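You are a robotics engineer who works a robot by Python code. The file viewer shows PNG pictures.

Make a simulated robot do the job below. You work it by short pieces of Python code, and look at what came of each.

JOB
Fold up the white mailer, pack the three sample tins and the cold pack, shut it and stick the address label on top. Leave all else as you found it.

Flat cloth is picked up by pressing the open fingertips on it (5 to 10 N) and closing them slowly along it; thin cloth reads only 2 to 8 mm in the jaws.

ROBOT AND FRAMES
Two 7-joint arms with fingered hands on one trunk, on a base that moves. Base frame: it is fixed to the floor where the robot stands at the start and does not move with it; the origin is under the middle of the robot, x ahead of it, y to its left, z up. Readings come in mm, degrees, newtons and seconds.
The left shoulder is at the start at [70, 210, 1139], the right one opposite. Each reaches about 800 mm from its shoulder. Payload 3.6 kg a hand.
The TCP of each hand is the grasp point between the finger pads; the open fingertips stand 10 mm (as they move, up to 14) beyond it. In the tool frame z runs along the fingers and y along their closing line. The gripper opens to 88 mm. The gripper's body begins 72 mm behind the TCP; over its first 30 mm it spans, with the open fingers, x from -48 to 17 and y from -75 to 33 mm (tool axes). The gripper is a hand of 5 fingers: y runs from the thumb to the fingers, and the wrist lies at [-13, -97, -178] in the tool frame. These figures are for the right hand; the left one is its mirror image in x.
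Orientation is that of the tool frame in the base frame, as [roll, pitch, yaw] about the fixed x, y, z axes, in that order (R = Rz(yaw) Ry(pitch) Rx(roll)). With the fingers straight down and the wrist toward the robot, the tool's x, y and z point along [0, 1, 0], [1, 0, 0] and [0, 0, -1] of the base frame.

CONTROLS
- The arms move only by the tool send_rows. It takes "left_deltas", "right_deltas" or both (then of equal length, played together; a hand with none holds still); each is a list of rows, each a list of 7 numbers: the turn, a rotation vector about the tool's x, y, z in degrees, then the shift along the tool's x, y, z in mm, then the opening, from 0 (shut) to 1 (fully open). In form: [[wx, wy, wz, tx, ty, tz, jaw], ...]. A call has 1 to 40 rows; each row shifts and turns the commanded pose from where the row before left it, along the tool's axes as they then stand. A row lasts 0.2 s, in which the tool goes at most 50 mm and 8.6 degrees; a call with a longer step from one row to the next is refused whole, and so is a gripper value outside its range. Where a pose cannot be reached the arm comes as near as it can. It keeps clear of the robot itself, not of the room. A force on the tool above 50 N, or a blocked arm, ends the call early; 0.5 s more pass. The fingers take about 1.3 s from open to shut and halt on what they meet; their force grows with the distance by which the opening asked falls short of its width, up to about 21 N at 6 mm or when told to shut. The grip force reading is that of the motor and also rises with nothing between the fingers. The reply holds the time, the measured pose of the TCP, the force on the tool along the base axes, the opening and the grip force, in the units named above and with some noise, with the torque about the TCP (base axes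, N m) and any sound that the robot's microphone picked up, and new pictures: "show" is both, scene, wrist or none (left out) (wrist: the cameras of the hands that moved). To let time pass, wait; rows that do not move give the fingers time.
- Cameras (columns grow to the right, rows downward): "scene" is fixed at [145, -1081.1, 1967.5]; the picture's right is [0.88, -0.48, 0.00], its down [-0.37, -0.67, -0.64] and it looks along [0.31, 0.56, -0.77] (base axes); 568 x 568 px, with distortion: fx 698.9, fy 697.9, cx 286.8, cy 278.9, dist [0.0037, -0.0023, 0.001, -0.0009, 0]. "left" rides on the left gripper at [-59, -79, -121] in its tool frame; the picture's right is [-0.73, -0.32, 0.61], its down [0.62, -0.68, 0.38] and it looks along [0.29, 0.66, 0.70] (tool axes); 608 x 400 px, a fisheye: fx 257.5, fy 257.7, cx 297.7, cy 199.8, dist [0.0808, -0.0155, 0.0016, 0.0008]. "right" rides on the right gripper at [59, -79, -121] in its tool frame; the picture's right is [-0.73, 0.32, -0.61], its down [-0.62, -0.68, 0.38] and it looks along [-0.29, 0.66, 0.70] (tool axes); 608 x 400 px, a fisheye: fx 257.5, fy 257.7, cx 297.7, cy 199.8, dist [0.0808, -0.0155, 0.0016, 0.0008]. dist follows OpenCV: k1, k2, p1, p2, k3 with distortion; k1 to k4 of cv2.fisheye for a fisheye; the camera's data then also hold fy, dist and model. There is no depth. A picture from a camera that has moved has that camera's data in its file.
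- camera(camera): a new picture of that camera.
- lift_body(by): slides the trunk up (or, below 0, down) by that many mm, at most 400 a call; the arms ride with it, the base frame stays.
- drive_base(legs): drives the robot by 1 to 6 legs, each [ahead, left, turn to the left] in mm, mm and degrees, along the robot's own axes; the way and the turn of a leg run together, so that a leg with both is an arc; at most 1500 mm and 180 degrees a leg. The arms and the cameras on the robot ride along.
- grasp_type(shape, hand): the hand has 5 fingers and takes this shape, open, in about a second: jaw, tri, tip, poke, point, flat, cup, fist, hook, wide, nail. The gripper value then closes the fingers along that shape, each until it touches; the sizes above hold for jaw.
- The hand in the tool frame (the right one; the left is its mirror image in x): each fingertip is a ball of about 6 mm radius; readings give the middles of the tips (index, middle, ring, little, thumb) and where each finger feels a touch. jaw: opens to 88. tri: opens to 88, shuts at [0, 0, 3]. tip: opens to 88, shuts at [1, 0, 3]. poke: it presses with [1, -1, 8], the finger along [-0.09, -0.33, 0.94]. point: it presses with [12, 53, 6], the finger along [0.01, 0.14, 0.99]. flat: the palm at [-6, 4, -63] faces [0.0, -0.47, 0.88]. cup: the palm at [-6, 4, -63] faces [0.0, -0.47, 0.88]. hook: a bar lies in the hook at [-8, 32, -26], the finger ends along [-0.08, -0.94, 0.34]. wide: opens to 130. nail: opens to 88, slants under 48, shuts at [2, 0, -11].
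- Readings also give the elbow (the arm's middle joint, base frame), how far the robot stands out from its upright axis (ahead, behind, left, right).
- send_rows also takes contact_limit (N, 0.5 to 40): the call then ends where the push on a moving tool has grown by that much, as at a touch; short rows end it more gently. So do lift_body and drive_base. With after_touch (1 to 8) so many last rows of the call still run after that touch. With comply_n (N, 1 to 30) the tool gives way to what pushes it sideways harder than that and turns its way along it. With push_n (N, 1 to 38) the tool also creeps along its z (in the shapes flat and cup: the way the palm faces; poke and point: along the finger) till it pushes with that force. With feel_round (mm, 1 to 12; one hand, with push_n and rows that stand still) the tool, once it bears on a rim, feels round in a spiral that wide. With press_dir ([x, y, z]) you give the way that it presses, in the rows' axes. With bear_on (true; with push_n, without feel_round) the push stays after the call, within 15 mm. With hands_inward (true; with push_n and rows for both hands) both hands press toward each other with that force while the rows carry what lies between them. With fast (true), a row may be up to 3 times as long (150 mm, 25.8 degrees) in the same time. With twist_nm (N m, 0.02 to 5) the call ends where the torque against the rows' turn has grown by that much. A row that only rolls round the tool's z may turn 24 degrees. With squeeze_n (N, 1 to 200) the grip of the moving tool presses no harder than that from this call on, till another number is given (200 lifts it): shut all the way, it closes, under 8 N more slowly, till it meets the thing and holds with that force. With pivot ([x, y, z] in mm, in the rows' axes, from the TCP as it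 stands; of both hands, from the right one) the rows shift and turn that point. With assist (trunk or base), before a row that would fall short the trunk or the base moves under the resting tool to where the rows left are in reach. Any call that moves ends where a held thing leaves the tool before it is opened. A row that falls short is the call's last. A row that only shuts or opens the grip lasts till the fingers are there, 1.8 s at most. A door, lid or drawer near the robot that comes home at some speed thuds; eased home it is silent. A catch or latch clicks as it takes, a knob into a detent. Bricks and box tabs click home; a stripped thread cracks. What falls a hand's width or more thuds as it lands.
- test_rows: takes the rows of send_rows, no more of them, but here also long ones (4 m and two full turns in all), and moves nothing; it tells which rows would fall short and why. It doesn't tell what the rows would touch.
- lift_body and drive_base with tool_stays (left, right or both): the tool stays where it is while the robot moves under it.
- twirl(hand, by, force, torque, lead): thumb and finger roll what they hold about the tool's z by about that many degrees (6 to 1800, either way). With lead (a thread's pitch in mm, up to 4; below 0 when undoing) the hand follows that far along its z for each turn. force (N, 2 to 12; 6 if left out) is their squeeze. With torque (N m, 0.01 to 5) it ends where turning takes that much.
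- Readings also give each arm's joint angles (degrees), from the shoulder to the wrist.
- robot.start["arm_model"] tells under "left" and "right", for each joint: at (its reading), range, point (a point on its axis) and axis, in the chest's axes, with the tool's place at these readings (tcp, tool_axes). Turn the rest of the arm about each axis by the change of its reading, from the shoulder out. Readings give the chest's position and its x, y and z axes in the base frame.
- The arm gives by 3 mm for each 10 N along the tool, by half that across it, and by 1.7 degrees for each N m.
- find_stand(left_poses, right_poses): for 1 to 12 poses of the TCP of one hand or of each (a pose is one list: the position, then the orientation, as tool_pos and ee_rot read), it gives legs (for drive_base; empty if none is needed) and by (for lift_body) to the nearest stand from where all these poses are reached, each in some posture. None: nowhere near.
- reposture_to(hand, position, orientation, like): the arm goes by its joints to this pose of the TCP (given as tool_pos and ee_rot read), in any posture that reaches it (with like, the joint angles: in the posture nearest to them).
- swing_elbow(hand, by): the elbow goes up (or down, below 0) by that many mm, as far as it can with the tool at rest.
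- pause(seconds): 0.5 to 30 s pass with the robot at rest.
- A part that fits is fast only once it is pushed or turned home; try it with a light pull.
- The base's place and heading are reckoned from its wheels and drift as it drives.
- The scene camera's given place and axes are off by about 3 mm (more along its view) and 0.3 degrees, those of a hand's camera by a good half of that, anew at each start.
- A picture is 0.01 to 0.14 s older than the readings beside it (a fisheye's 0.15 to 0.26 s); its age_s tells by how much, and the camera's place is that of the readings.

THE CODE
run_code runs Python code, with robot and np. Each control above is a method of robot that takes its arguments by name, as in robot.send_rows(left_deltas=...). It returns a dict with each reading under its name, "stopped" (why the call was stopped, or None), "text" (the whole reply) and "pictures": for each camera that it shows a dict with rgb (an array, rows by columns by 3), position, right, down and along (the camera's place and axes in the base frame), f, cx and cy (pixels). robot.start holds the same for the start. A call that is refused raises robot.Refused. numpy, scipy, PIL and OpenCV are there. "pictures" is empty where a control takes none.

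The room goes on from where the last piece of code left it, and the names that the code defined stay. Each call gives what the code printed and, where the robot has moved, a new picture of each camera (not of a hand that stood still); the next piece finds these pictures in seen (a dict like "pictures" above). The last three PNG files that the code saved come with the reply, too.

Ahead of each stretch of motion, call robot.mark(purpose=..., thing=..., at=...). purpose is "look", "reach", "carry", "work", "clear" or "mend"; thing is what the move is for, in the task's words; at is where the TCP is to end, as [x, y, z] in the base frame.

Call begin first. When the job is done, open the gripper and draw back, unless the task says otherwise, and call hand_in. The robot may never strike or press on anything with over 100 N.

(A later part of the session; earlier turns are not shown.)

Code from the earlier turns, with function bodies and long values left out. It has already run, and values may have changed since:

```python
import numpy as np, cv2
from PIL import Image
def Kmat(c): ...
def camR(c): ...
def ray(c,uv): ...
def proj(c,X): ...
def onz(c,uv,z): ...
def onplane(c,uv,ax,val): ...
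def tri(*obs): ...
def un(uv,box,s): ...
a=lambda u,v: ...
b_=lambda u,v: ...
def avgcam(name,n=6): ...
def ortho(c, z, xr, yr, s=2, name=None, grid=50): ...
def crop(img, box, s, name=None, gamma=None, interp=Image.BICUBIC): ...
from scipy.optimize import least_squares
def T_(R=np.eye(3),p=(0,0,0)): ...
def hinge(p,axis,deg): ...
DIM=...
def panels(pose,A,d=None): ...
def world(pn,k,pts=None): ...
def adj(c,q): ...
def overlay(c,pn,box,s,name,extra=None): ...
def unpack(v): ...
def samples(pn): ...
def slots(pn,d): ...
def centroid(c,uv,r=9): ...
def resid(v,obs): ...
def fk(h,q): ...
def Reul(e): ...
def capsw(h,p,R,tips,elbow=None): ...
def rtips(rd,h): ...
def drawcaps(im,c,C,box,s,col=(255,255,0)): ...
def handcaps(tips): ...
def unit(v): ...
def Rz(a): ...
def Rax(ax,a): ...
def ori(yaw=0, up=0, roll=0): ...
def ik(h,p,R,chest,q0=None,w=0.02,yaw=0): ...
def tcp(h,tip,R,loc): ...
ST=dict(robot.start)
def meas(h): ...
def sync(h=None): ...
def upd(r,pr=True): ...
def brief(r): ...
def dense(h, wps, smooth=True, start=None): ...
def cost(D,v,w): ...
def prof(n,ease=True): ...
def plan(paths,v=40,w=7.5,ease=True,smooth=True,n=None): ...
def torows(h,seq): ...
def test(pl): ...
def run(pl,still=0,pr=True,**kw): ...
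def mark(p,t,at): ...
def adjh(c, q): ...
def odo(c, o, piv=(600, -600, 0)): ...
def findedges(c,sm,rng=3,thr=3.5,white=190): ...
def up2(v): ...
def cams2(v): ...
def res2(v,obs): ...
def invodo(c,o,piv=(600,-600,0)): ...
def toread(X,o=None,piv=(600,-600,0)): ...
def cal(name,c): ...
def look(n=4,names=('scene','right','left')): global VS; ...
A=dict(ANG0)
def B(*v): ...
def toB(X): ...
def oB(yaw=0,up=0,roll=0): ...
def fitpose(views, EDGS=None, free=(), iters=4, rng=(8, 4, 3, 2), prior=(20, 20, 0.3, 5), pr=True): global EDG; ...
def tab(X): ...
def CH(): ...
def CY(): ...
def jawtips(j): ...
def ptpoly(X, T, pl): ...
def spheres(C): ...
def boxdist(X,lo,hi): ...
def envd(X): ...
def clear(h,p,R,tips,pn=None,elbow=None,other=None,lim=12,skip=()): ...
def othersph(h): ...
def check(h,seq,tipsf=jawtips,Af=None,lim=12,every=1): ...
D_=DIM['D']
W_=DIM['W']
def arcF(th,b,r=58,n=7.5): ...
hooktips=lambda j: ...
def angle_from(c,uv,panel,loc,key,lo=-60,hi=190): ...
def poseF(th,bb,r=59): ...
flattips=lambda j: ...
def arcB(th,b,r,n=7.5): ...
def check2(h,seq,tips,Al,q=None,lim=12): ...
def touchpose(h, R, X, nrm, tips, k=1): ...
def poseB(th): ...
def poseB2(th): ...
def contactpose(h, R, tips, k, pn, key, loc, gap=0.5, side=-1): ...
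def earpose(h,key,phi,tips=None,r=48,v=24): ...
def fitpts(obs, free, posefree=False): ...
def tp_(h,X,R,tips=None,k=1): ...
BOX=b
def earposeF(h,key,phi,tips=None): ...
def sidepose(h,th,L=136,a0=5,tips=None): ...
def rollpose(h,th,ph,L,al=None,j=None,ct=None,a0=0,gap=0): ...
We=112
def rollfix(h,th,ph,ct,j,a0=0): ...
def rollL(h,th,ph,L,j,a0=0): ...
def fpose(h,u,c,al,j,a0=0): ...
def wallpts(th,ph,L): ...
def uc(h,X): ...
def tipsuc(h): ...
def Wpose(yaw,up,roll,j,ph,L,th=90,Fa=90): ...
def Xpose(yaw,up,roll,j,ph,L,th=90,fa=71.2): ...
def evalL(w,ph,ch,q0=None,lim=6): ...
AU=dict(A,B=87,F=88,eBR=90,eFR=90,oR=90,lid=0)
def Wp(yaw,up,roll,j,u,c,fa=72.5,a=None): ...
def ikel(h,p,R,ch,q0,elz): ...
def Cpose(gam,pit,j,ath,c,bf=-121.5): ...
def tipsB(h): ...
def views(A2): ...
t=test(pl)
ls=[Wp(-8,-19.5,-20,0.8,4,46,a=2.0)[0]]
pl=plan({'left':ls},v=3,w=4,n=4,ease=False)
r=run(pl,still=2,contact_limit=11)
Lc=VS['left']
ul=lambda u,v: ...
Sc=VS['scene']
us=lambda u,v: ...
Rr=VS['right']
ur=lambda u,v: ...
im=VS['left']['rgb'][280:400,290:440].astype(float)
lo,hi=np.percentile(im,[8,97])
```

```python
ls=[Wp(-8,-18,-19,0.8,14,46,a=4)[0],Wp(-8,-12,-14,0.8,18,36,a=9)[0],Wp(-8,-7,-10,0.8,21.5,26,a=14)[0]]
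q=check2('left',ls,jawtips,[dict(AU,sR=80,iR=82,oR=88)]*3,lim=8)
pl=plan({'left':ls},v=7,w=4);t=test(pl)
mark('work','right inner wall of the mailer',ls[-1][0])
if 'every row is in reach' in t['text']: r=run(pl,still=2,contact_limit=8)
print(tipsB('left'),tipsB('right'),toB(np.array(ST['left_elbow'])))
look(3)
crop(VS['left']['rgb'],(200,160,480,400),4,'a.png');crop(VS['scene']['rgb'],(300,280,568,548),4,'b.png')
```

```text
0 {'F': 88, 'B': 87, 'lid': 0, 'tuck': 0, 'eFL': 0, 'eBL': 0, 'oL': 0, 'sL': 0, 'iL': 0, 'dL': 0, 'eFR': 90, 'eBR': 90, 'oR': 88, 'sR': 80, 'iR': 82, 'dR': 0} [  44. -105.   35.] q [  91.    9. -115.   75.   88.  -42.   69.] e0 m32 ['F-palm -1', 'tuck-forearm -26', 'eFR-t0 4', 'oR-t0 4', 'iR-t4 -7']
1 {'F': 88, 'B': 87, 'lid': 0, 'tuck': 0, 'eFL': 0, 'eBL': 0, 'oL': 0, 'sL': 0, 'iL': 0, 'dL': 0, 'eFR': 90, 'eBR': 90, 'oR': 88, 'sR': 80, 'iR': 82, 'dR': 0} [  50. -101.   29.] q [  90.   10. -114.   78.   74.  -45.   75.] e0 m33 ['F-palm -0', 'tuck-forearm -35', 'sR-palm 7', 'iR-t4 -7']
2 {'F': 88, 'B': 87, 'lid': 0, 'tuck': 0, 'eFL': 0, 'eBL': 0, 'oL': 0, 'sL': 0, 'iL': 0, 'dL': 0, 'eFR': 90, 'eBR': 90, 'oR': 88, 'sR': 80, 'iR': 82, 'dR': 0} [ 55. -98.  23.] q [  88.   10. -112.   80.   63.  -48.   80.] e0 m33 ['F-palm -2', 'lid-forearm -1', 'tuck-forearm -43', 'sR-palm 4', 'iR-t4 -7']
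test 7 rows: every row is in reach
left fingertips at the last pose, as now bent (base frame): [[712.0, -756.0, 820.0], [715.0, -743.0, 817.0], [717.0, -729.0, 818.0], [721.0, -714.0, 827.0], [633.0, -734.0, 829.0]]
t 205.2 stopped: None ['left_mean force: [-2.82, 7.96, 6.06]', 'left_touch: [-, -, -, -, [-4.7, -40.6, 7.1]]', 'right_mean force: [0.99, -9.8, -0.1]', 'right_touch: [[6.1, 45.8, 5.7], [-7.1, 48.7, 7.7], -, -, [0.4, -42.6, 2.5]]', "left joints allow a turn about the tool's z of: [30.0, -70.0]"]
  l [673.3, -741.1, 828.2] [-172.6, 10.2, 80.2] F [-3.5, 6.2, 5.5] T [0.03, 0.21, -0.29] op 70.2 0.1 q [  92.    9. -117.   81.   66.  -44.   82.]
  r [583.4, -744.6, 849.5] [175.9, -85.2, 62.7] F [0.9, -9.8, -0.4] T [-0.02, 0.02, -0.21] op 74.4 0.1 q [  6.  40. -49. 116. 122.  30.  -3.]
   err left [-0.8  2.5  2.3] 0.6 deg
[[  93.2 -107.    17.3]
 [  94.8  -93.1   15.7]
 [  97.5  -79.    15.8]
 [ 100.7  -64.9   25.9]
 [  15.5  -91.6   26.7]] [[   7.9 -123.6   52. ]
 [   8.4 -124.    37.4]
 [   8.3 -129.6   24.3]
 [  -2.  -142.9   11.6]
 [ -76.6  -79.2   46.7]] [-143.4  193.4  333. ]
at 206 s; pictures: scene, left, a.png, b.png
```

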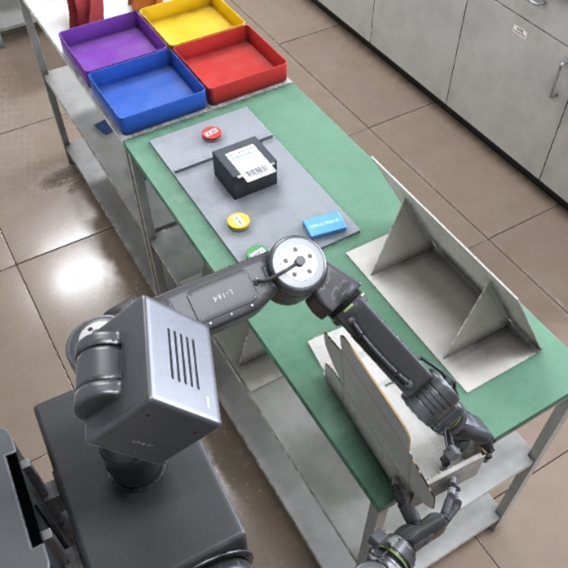

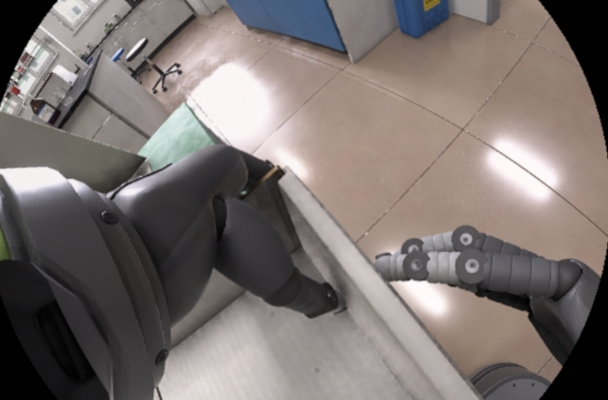

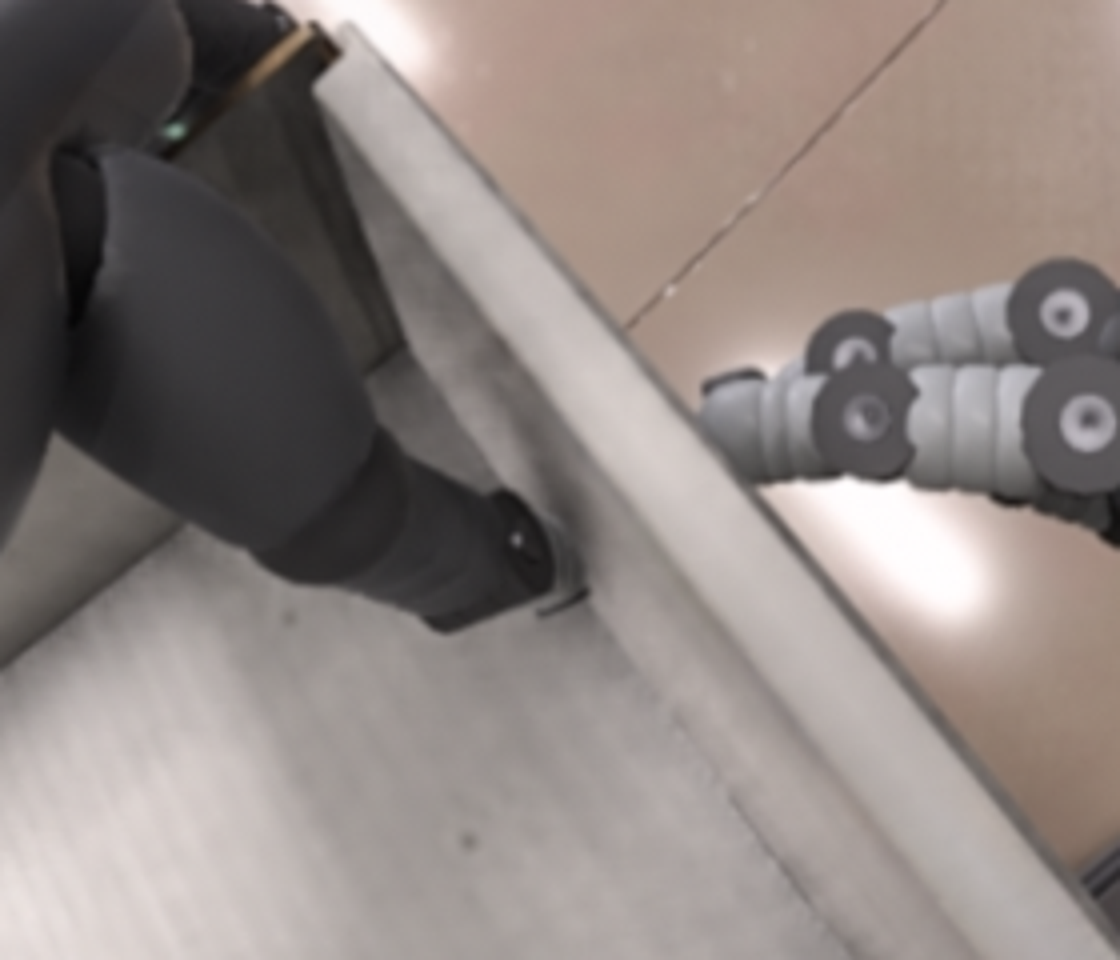

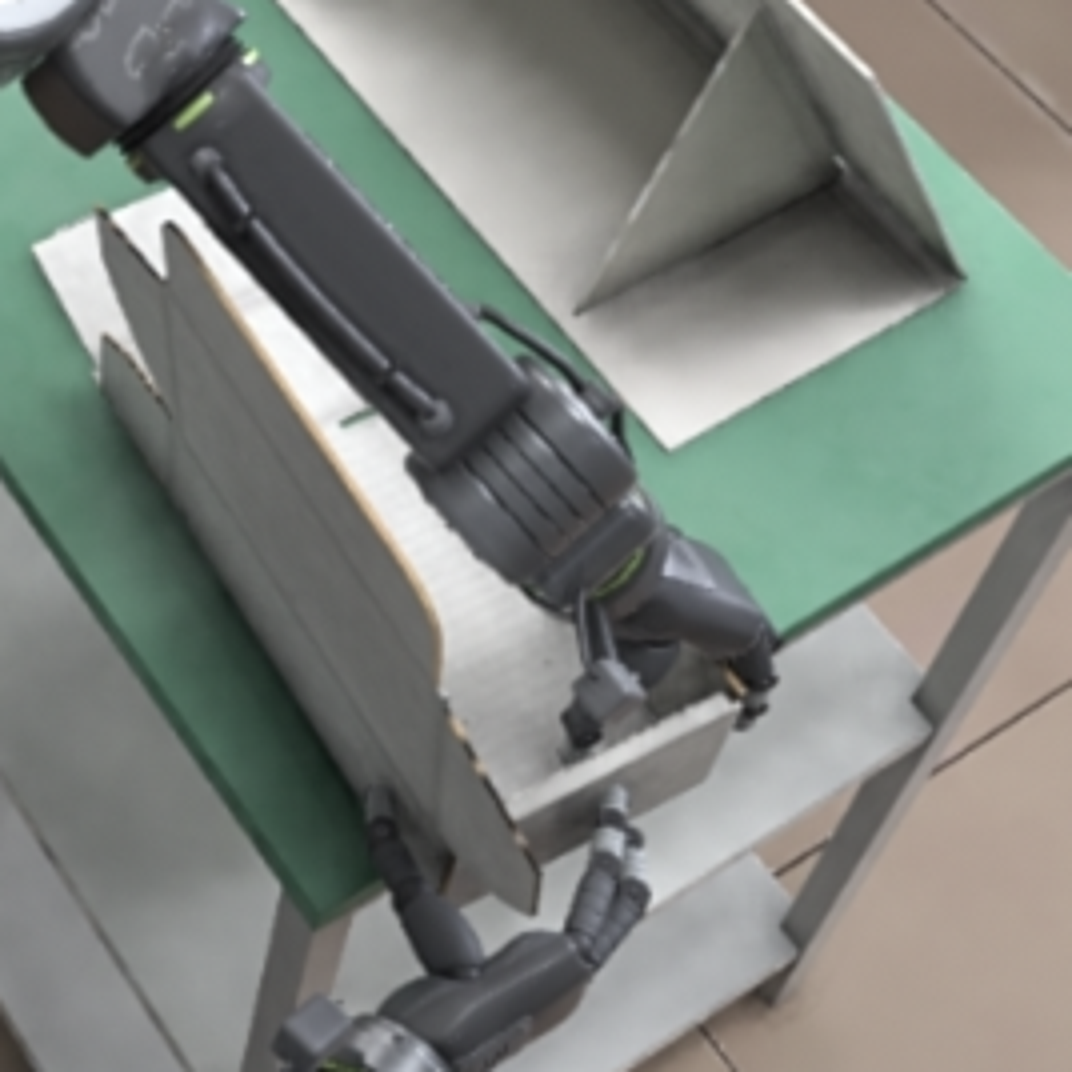

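```python
ls=[Wp(-8,-7.5,-12,0.8,2,28.5,a=13)[0]]
pl=plan({'left':ls},v=3,w=4,n=7,ease=False)
r=run(pl,still=2,contact_limit=16)
print([l for l in r['text'].split('\n') if not l.startswith(('left_','right_','chest','stands','robot x','trunk'))])
print(tipsB('left'),tipsB('right'))
look(3)
crop(VS['left']['rgb'],(200,160,480,400),4,'a.png');crop(VS['scene']['rgb'],(300,280,568,548),4,'b.png')
```

```text
t 210.1 stopped: None ['left_mean force: [2.01, 12.28, 1.04]', 'left_touch: [-, -, -, -, [-3.7, -39.4, 4.2]]', 'right_mean force: [-3.04, -11.74, 0.78]', 'right_touch: [[4.8, 46.9, 6.0], [-8.9, 48.6, 8.8], -, -, [1.6, -43.3, 3.2]]', "left joints allow a turn about the tool's z of: [30.0, -70.0]"]
  l [673.7, -759.3, 829.6] [-172.4, 12.1, 80.5] F [1.4, 12.2, -0.1] T [-0.05, 0.0, -0.43] op 70.8 0.0 q [  91.    8. -116.   79.   67.  -44.   82.]
  r [583.0, -745.1, 849.5] [175.2, -85.2, 63.1] F [-2.4, -11.3, 0.9] T [0.02, -0.04, -0.44] op 77.7 0.1 q [  5.  40. -49. 116. 121.  31.  -3.]
   err left [1.5 3.6 1.6] 0.4 deg
['time_s: 210.1', "left joints allow a turn about the tool's z of: [30.0, -70.0]"]
[[  94.5 -125.2   18.8]
 [  95.9 -111.4   16.8]
 [  98.6  -97.3   16.4]
 [ 101.8  -82.8   26. ]
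 [  15.5 -109.7   29. ]] [[   7.5 -123.8   51.3]
 [   9.2 -125.6   37.2]
 [   7.8 -130.3   24.4]
 [  -2.6 -143.6   11.7]
 [ -78.   -78.7   46.3]]
at 211 s; pictures: scene, left, a.png, b.png
```

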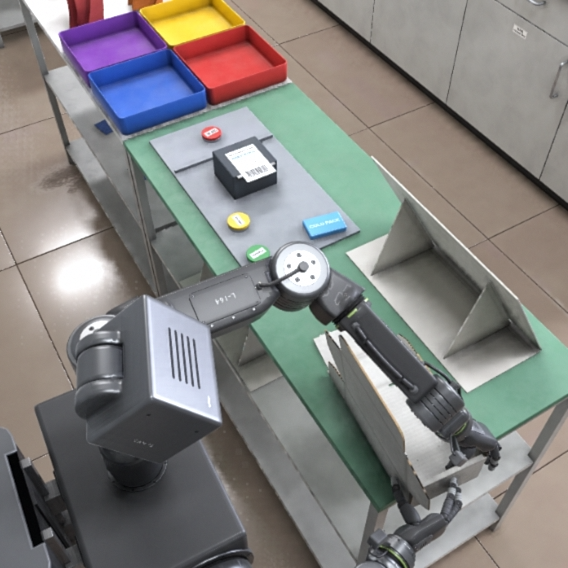

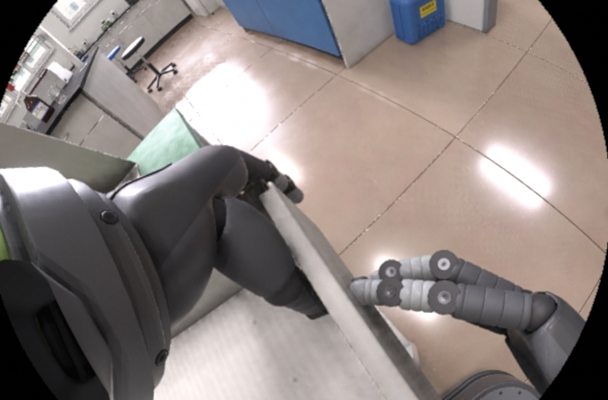

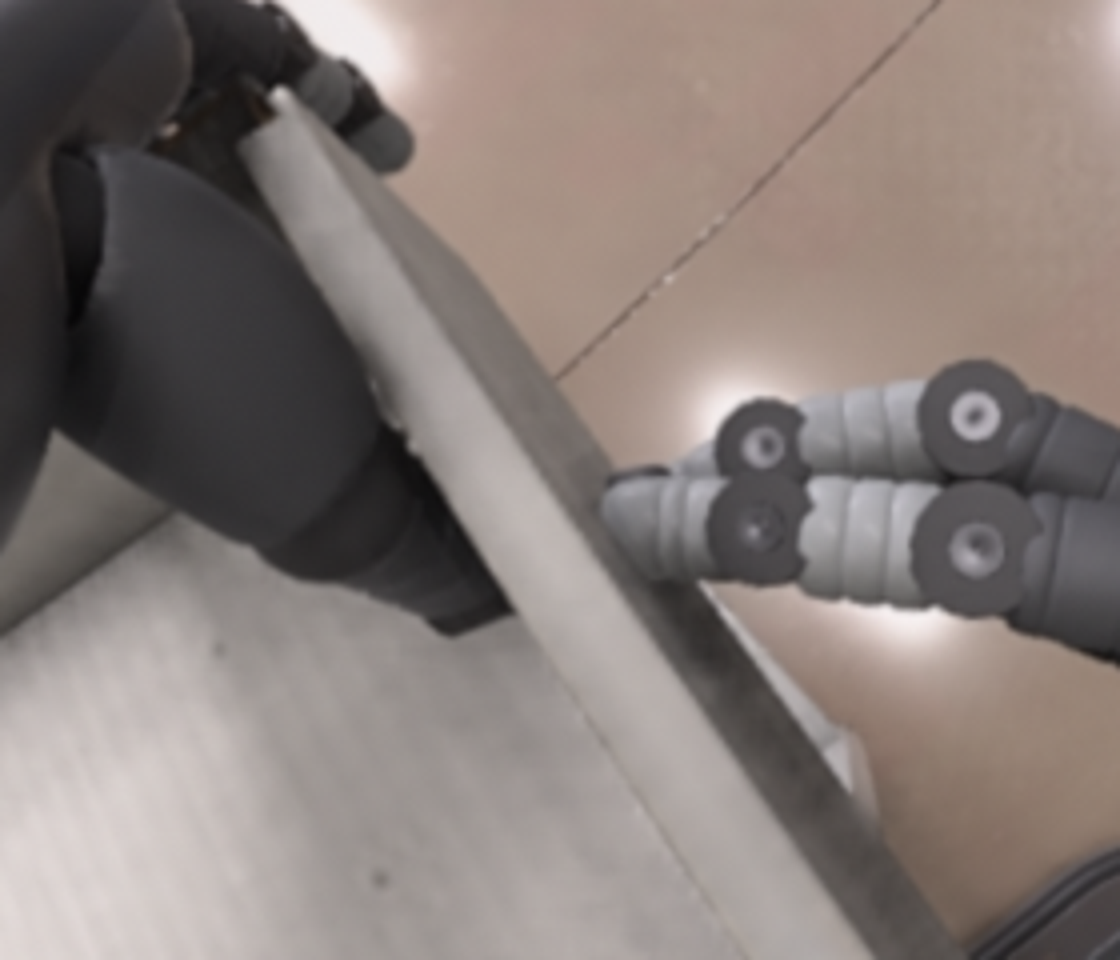

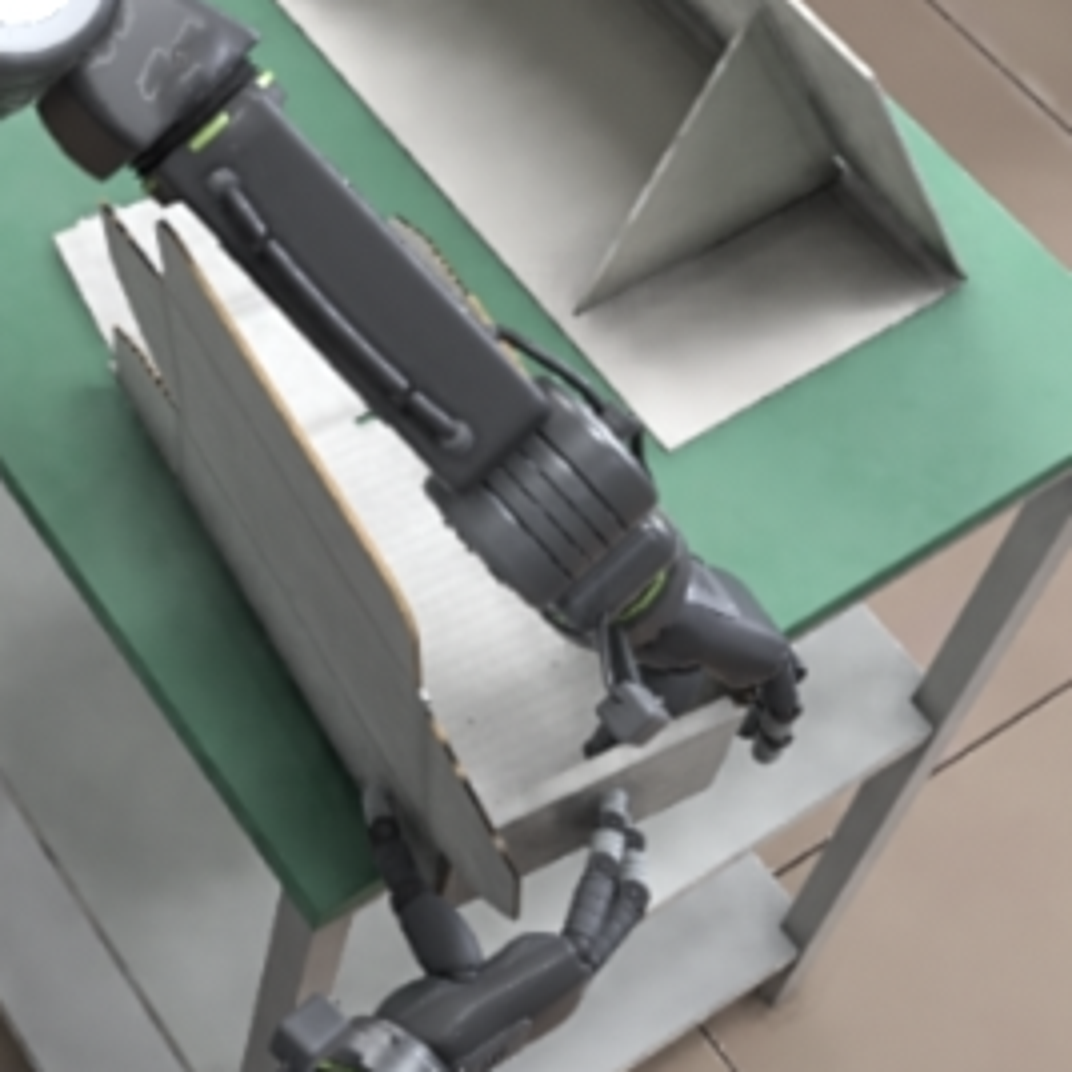

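```python
look(4)
crop(VS['scene']['rgb'],(300,310,420,430),10,'a.png');crop(VS['right']['rgb'],(200,130,420,350),5,'b.png');crop(VS['scene']['rgb'],(380,420,510,530),9,'c.png')
```

```text
at 213 s; pictures: a.png, b.png, c.png
```

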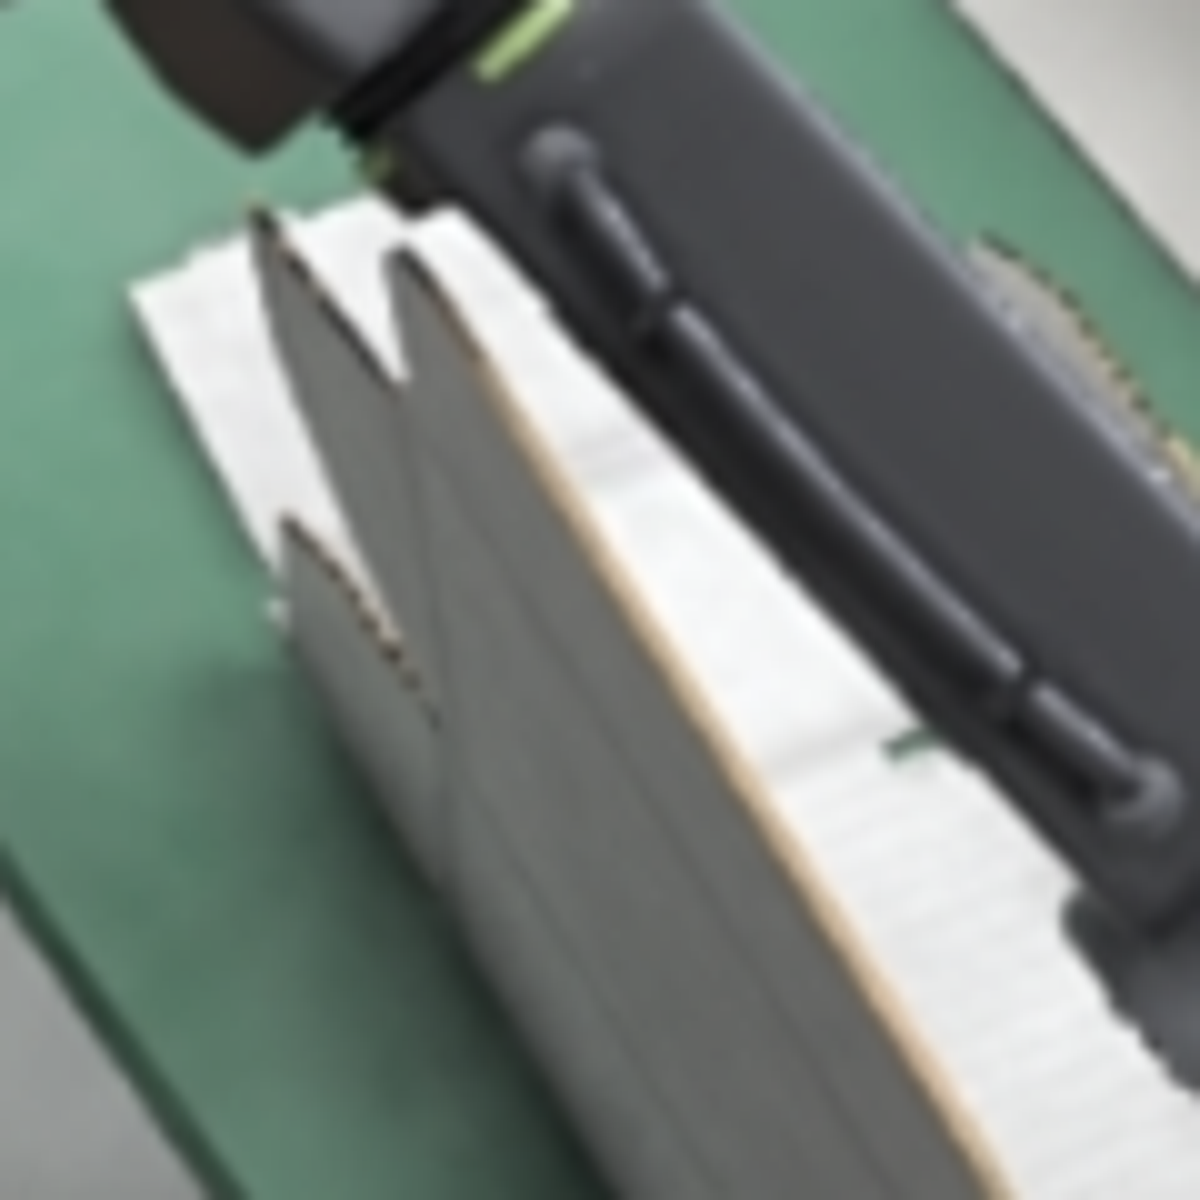

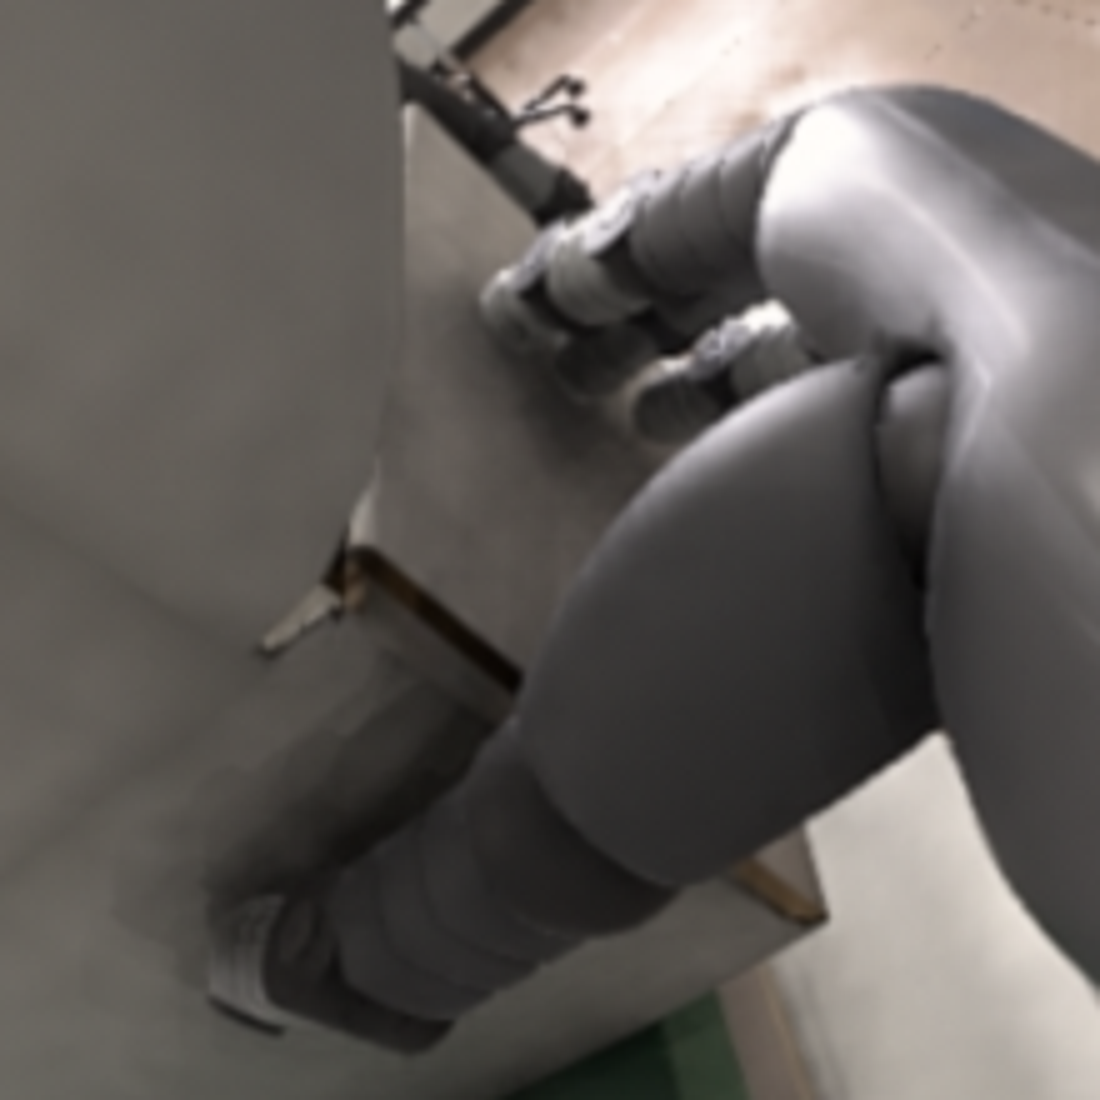

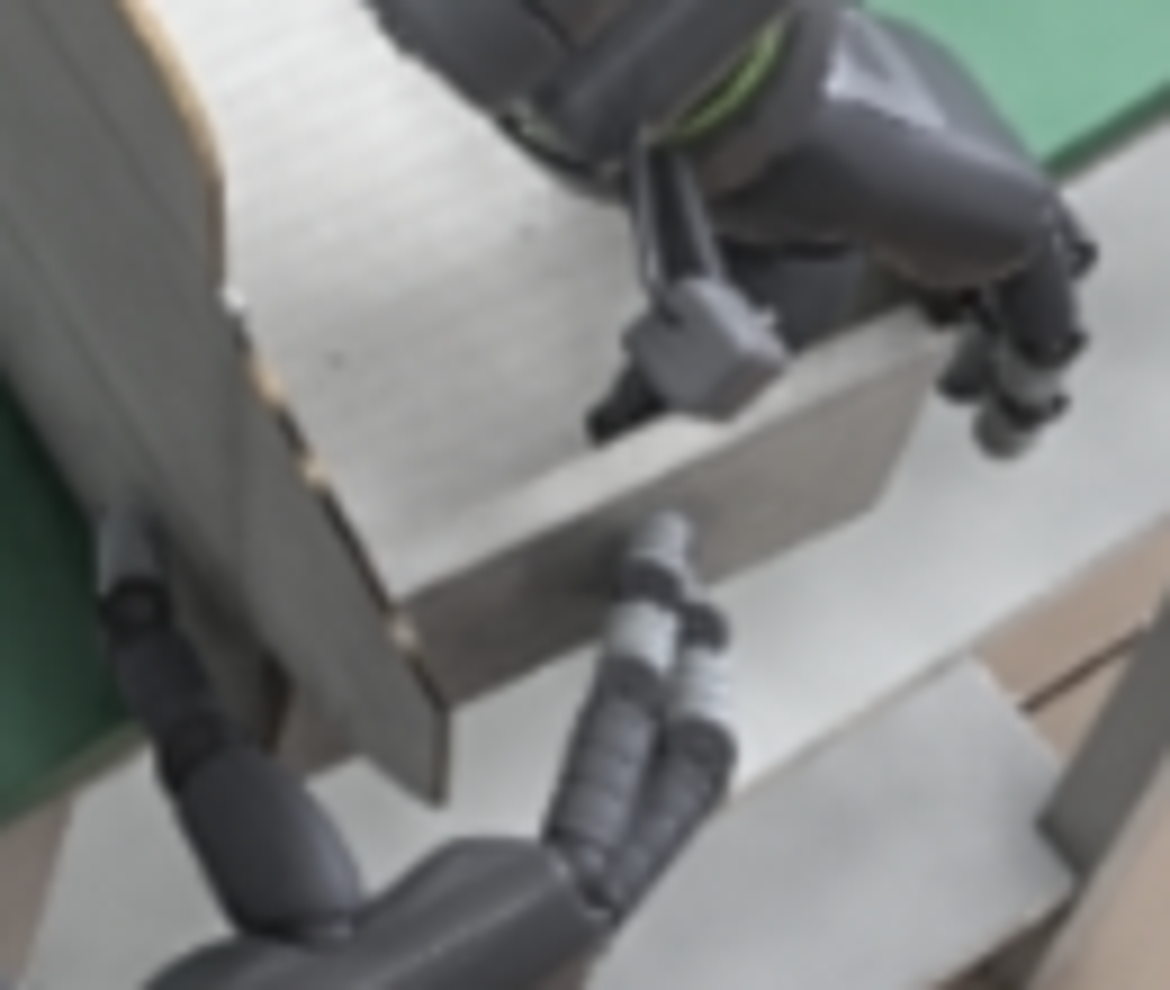

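```python
def fitall(obs,free,pf=(0,1,2,3,4,5),pw=(0.01,0.01,0.01,0.01,0.01,0.01)):
    b0=np.r_[BOX[:4],0,0].astype(float)
    def mk(v):
        b=b0.copy();b[list(pf)]+=v[len(free):];return b,dict(A,**dict(zip(free,v)))
    def f(v):
        pn=panels(*mk(v));return np.r_[np.concatenate([(proj(c,world(pn,k,[loc]))[0]-uv)*(1 if c['rgb'].shape[0]==568 else 0.4) for c,uv,k,loc in obs]),(v[:len(free)]-v0[:len(free)])*0.01,v[len(free):]*np.array(pw)[list(pf)]]
    v0=np.r_[[A[k] for k in free],np.zeros(len(pf))].astype(float);s=least_squares(f,v0,loss='soft_l1');b,a2=mk(s.x)
    print(np.round(b,1),{k:round(float(a2[k]),1) for k in free},'res',np.round(s.fun[:2*len(obs)],1));return b,a2
A.update(oR=90,sR=80,iR=100,B=87,F=86,eBR=90,eFR=90,lid=0)
Sc,Rr,Lc=VS['scene'],VS['right'],VS['left'];y1=W_+DIM['So'];y2=y1+6.5;y3=y2+DIM['Si']
ua=lambda u,v:un((u,v),(300,310),10);ucc=lambda u,v:un((u,v),(380,420),9);ur=lambda u,v:un((u,v),(200,130),5);ul=lambda u,v:un((u,v),(200,160),4)
obs=[(Sc,ua(283,517),'eBL',(-D_-53.6,We+64.6)),(Sc,ua(440,722),'eBL',(-D_-68.1,We)),(Sc,ua(980,238),'eFL',(D_+53.6,We+64.6)),(Sc,ua(885,752),'base',(22,108.9)),(Sc,ua(130,290),'iL',(-63,y3)),
(Sc,ucc(872,515),'oR',(70,-W_)),(Sc,ucc(950,345),'oR',(70,-y1)),(Rr,ur(825,917),'oR',(-70,-W_)),(Rr,ur(350,545),'oR',(-70,-y1)),(Rr,ur(408,100),'oR',(70,-y1)),(Lc,ul(280,90),'oR',(70,-y1)),(Lc,ul(462,262),'oR',(70,-W_)),(Lc,ul(243,145),'sR',(65.8,-y2))]
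b,a2=fitall(obs,['oR','B','F','oL'])
pn=panels(b,a2);overlay(Sc,pn,(300,300,520,540),5,'a.png');overlay(Lc,pn,(200,160,480,400),4,'b.png')
for k in ['base','oR']: print(k,np.round([toB(x) for x in world(pn,k)],1).tolist(),[np.round(tab(x)) for x in world(pn,k)])
```

```text
[ 624.1 -649.9  805.8   -4.9   -1.4   -1.6] {'oR': 86.9, 'B': 85.8, 'F': 84.3, 'oL': 3.6} res [ 0.4 -0.7 -0.1  1.4 -0.1 -0.2  0.5  0.3  1.5  0.  -0.6 -2.5 -0.7 -0.9  0.2  0.   0.6 -2.3  0.2 -4.  -0.2  0.5  0.7  3.2 -0.   0.5]
base [[-73.4, -117.7, 3.7], [66.2, -123.0, 7.6], [75.0, 104.3, 1.9], [-64.6, 109.6, -2.0]] [array([ 36., -25.]), array([175., -42.]), array([202., 184.]), array([ 63., 201.])]
oR [[-73.6, -117.7, 3.6], [-75.7, -119.7, 76.4], [64.2, -125.1, 80.3], [66.3, -123.0, 7.6]] [array([ 36., -25.]), array([ 33., -27.]), array([172., -43.]), array([175., -42.])]
at 213 s; pictures: a.png, b.png
```

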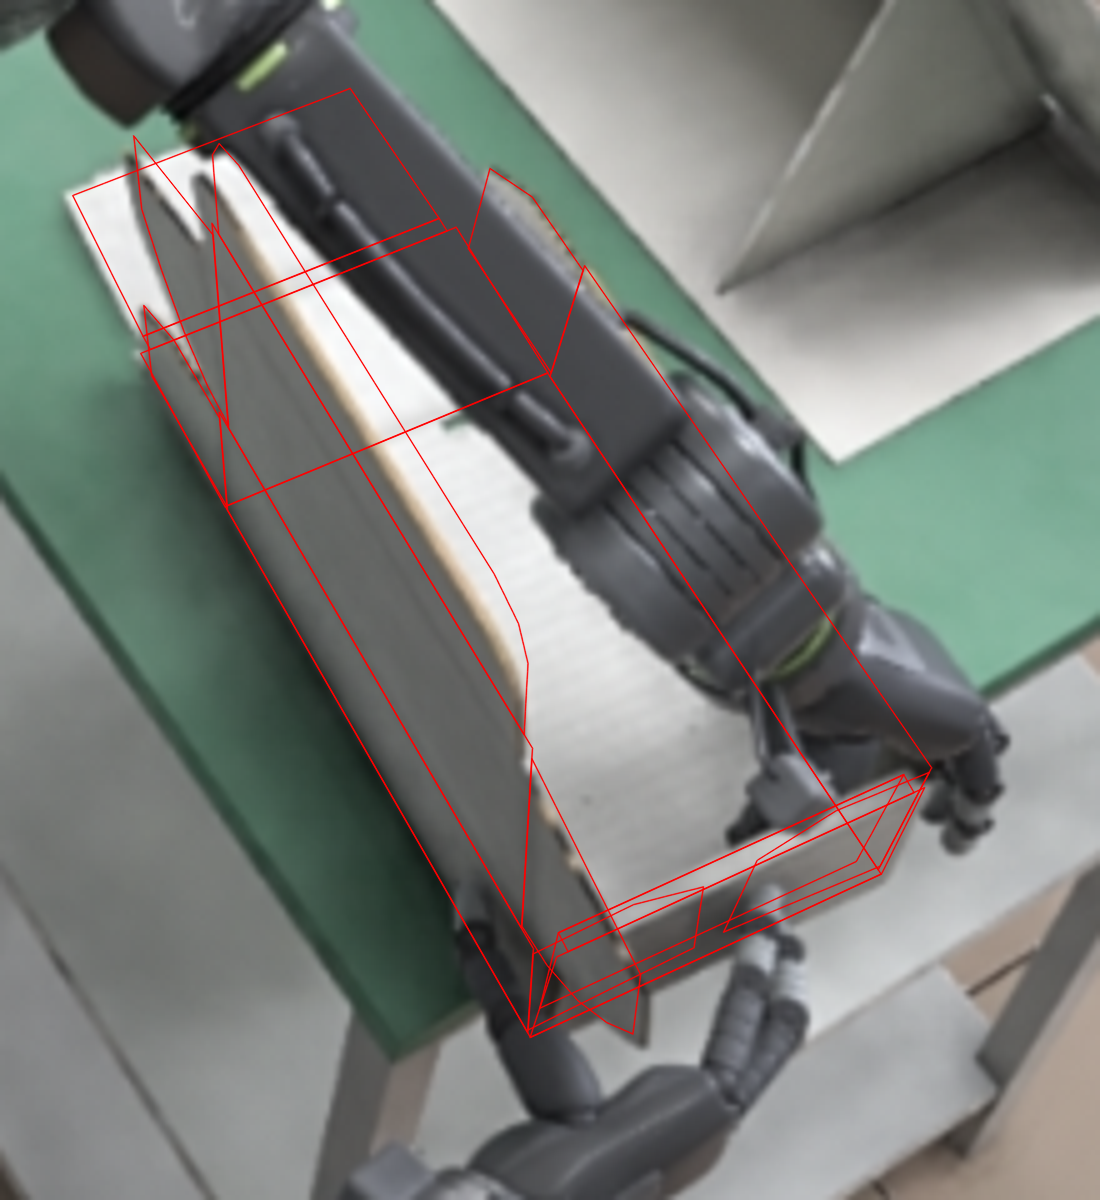

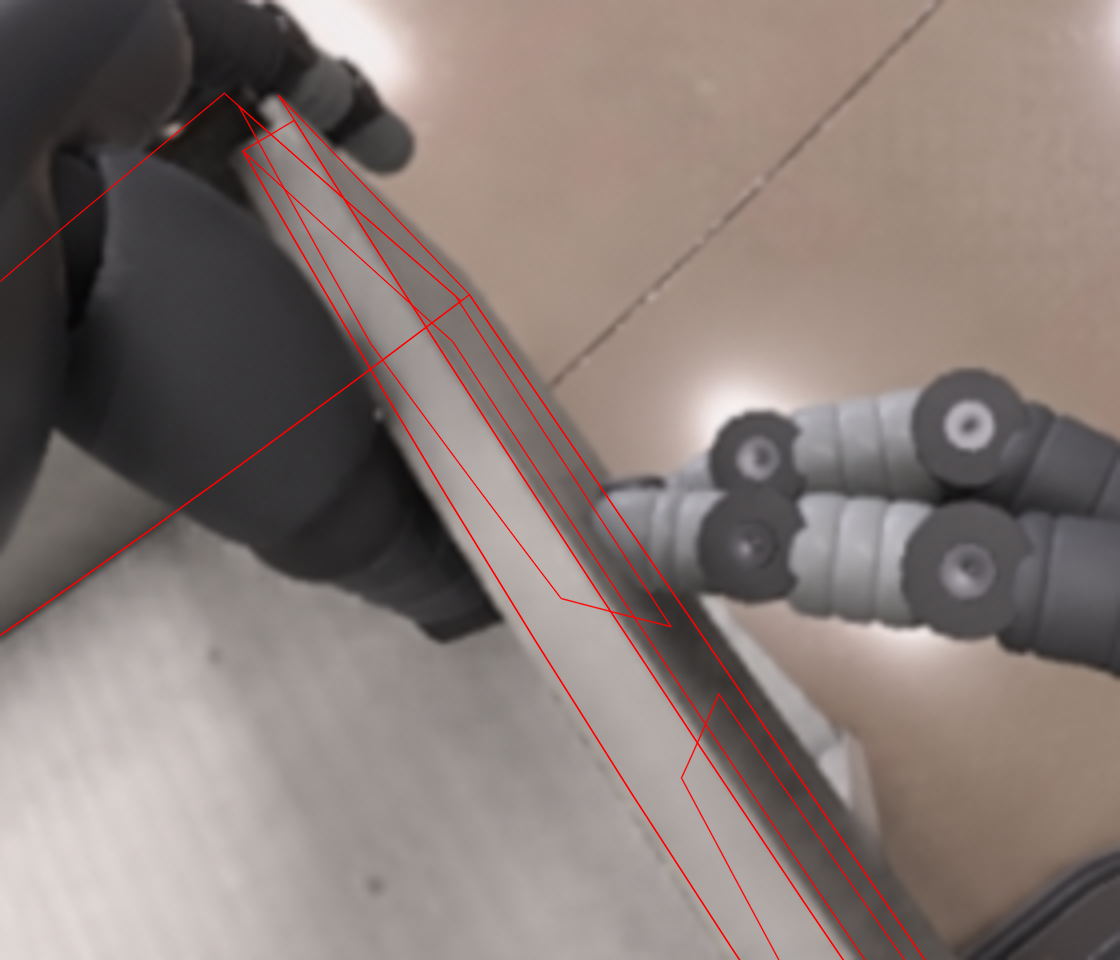

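```python
ls=[Wp(-8,-7.5,-13,0.8,-4,23.5,a=11)[0]]
pl=plan({'left':ls},v=3,w=4,n=4,ease=False)
r=run(pl,still=2,contact_limit=12)
def snd(r): print([l for l in r['text'].split('\n') if not l.startswith(('left','right','chest','stands','robot x','trunk','time_s'))])
snd(r)
print(tipsB('left'),tipsB('right'))
look(3)
crop(VS['left']['rgb'],(200,160,480,400),4,'a.png');crop(VS['scene']['rgb'],(300,280,568,548),4,'b.png');crop(VS['right']['rgb'],(200,130,420,350),5,'c.png')
```

```text
t 216.6 stopped: None ['left_mean force: [5.78, 14.95, 6.73]', 'left_touch: [-, -, -, -, [-0.9, -41.3, 3.0]]', 'right_mean force: [-4.85, -12.14, 0.31]', 'right_touch: [[5.4, 47.1, 4.6], [-7.6, 50.2, 8.4], -, -, [0.3, -44.2, 2.8]]', "left joints allow a turn about the tool's z of: [30.0, -70.0]"]
  l [673.0, -763.1, 826.3] [-172.4, 13.3, 80.6] F [6.6, 14.9, 6.4] T [-0.12, 0.3, -0.63] op 70.5 0.0 q [  90.    7. -115.   78.   67.  -43.   82.]
  r [581.1, -746.0, 847.5] [174.9, -85.3, 63.2] F [-5.6, -13.1, 0.0] T [0.04, -0.05, -0.61] op 76.5 0.1 q [  5.  40. -49. 116. 121.  31.  -3.]
   err left [3.1 5.7 3.3] 0.6 deg
[]
[[  93.9 -129.1   15.6]
 [  95.4 -115.4   13.3]
 [  98.  -101.2   12.6]
 [ 101.2  -86.6   21.9]
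 [  14.  -108.2   26. ]] [[   5.6 -124.9   49.3]
 [   7.3 -126.8   35.2]
 [   5.9 -131.5   22.4]
 [  -4.5 -144.6    9.7]
 [ -79.7  -81.    44.1]]
at 217 s; pictures: scene, left, a.png, b.png, c.png
```

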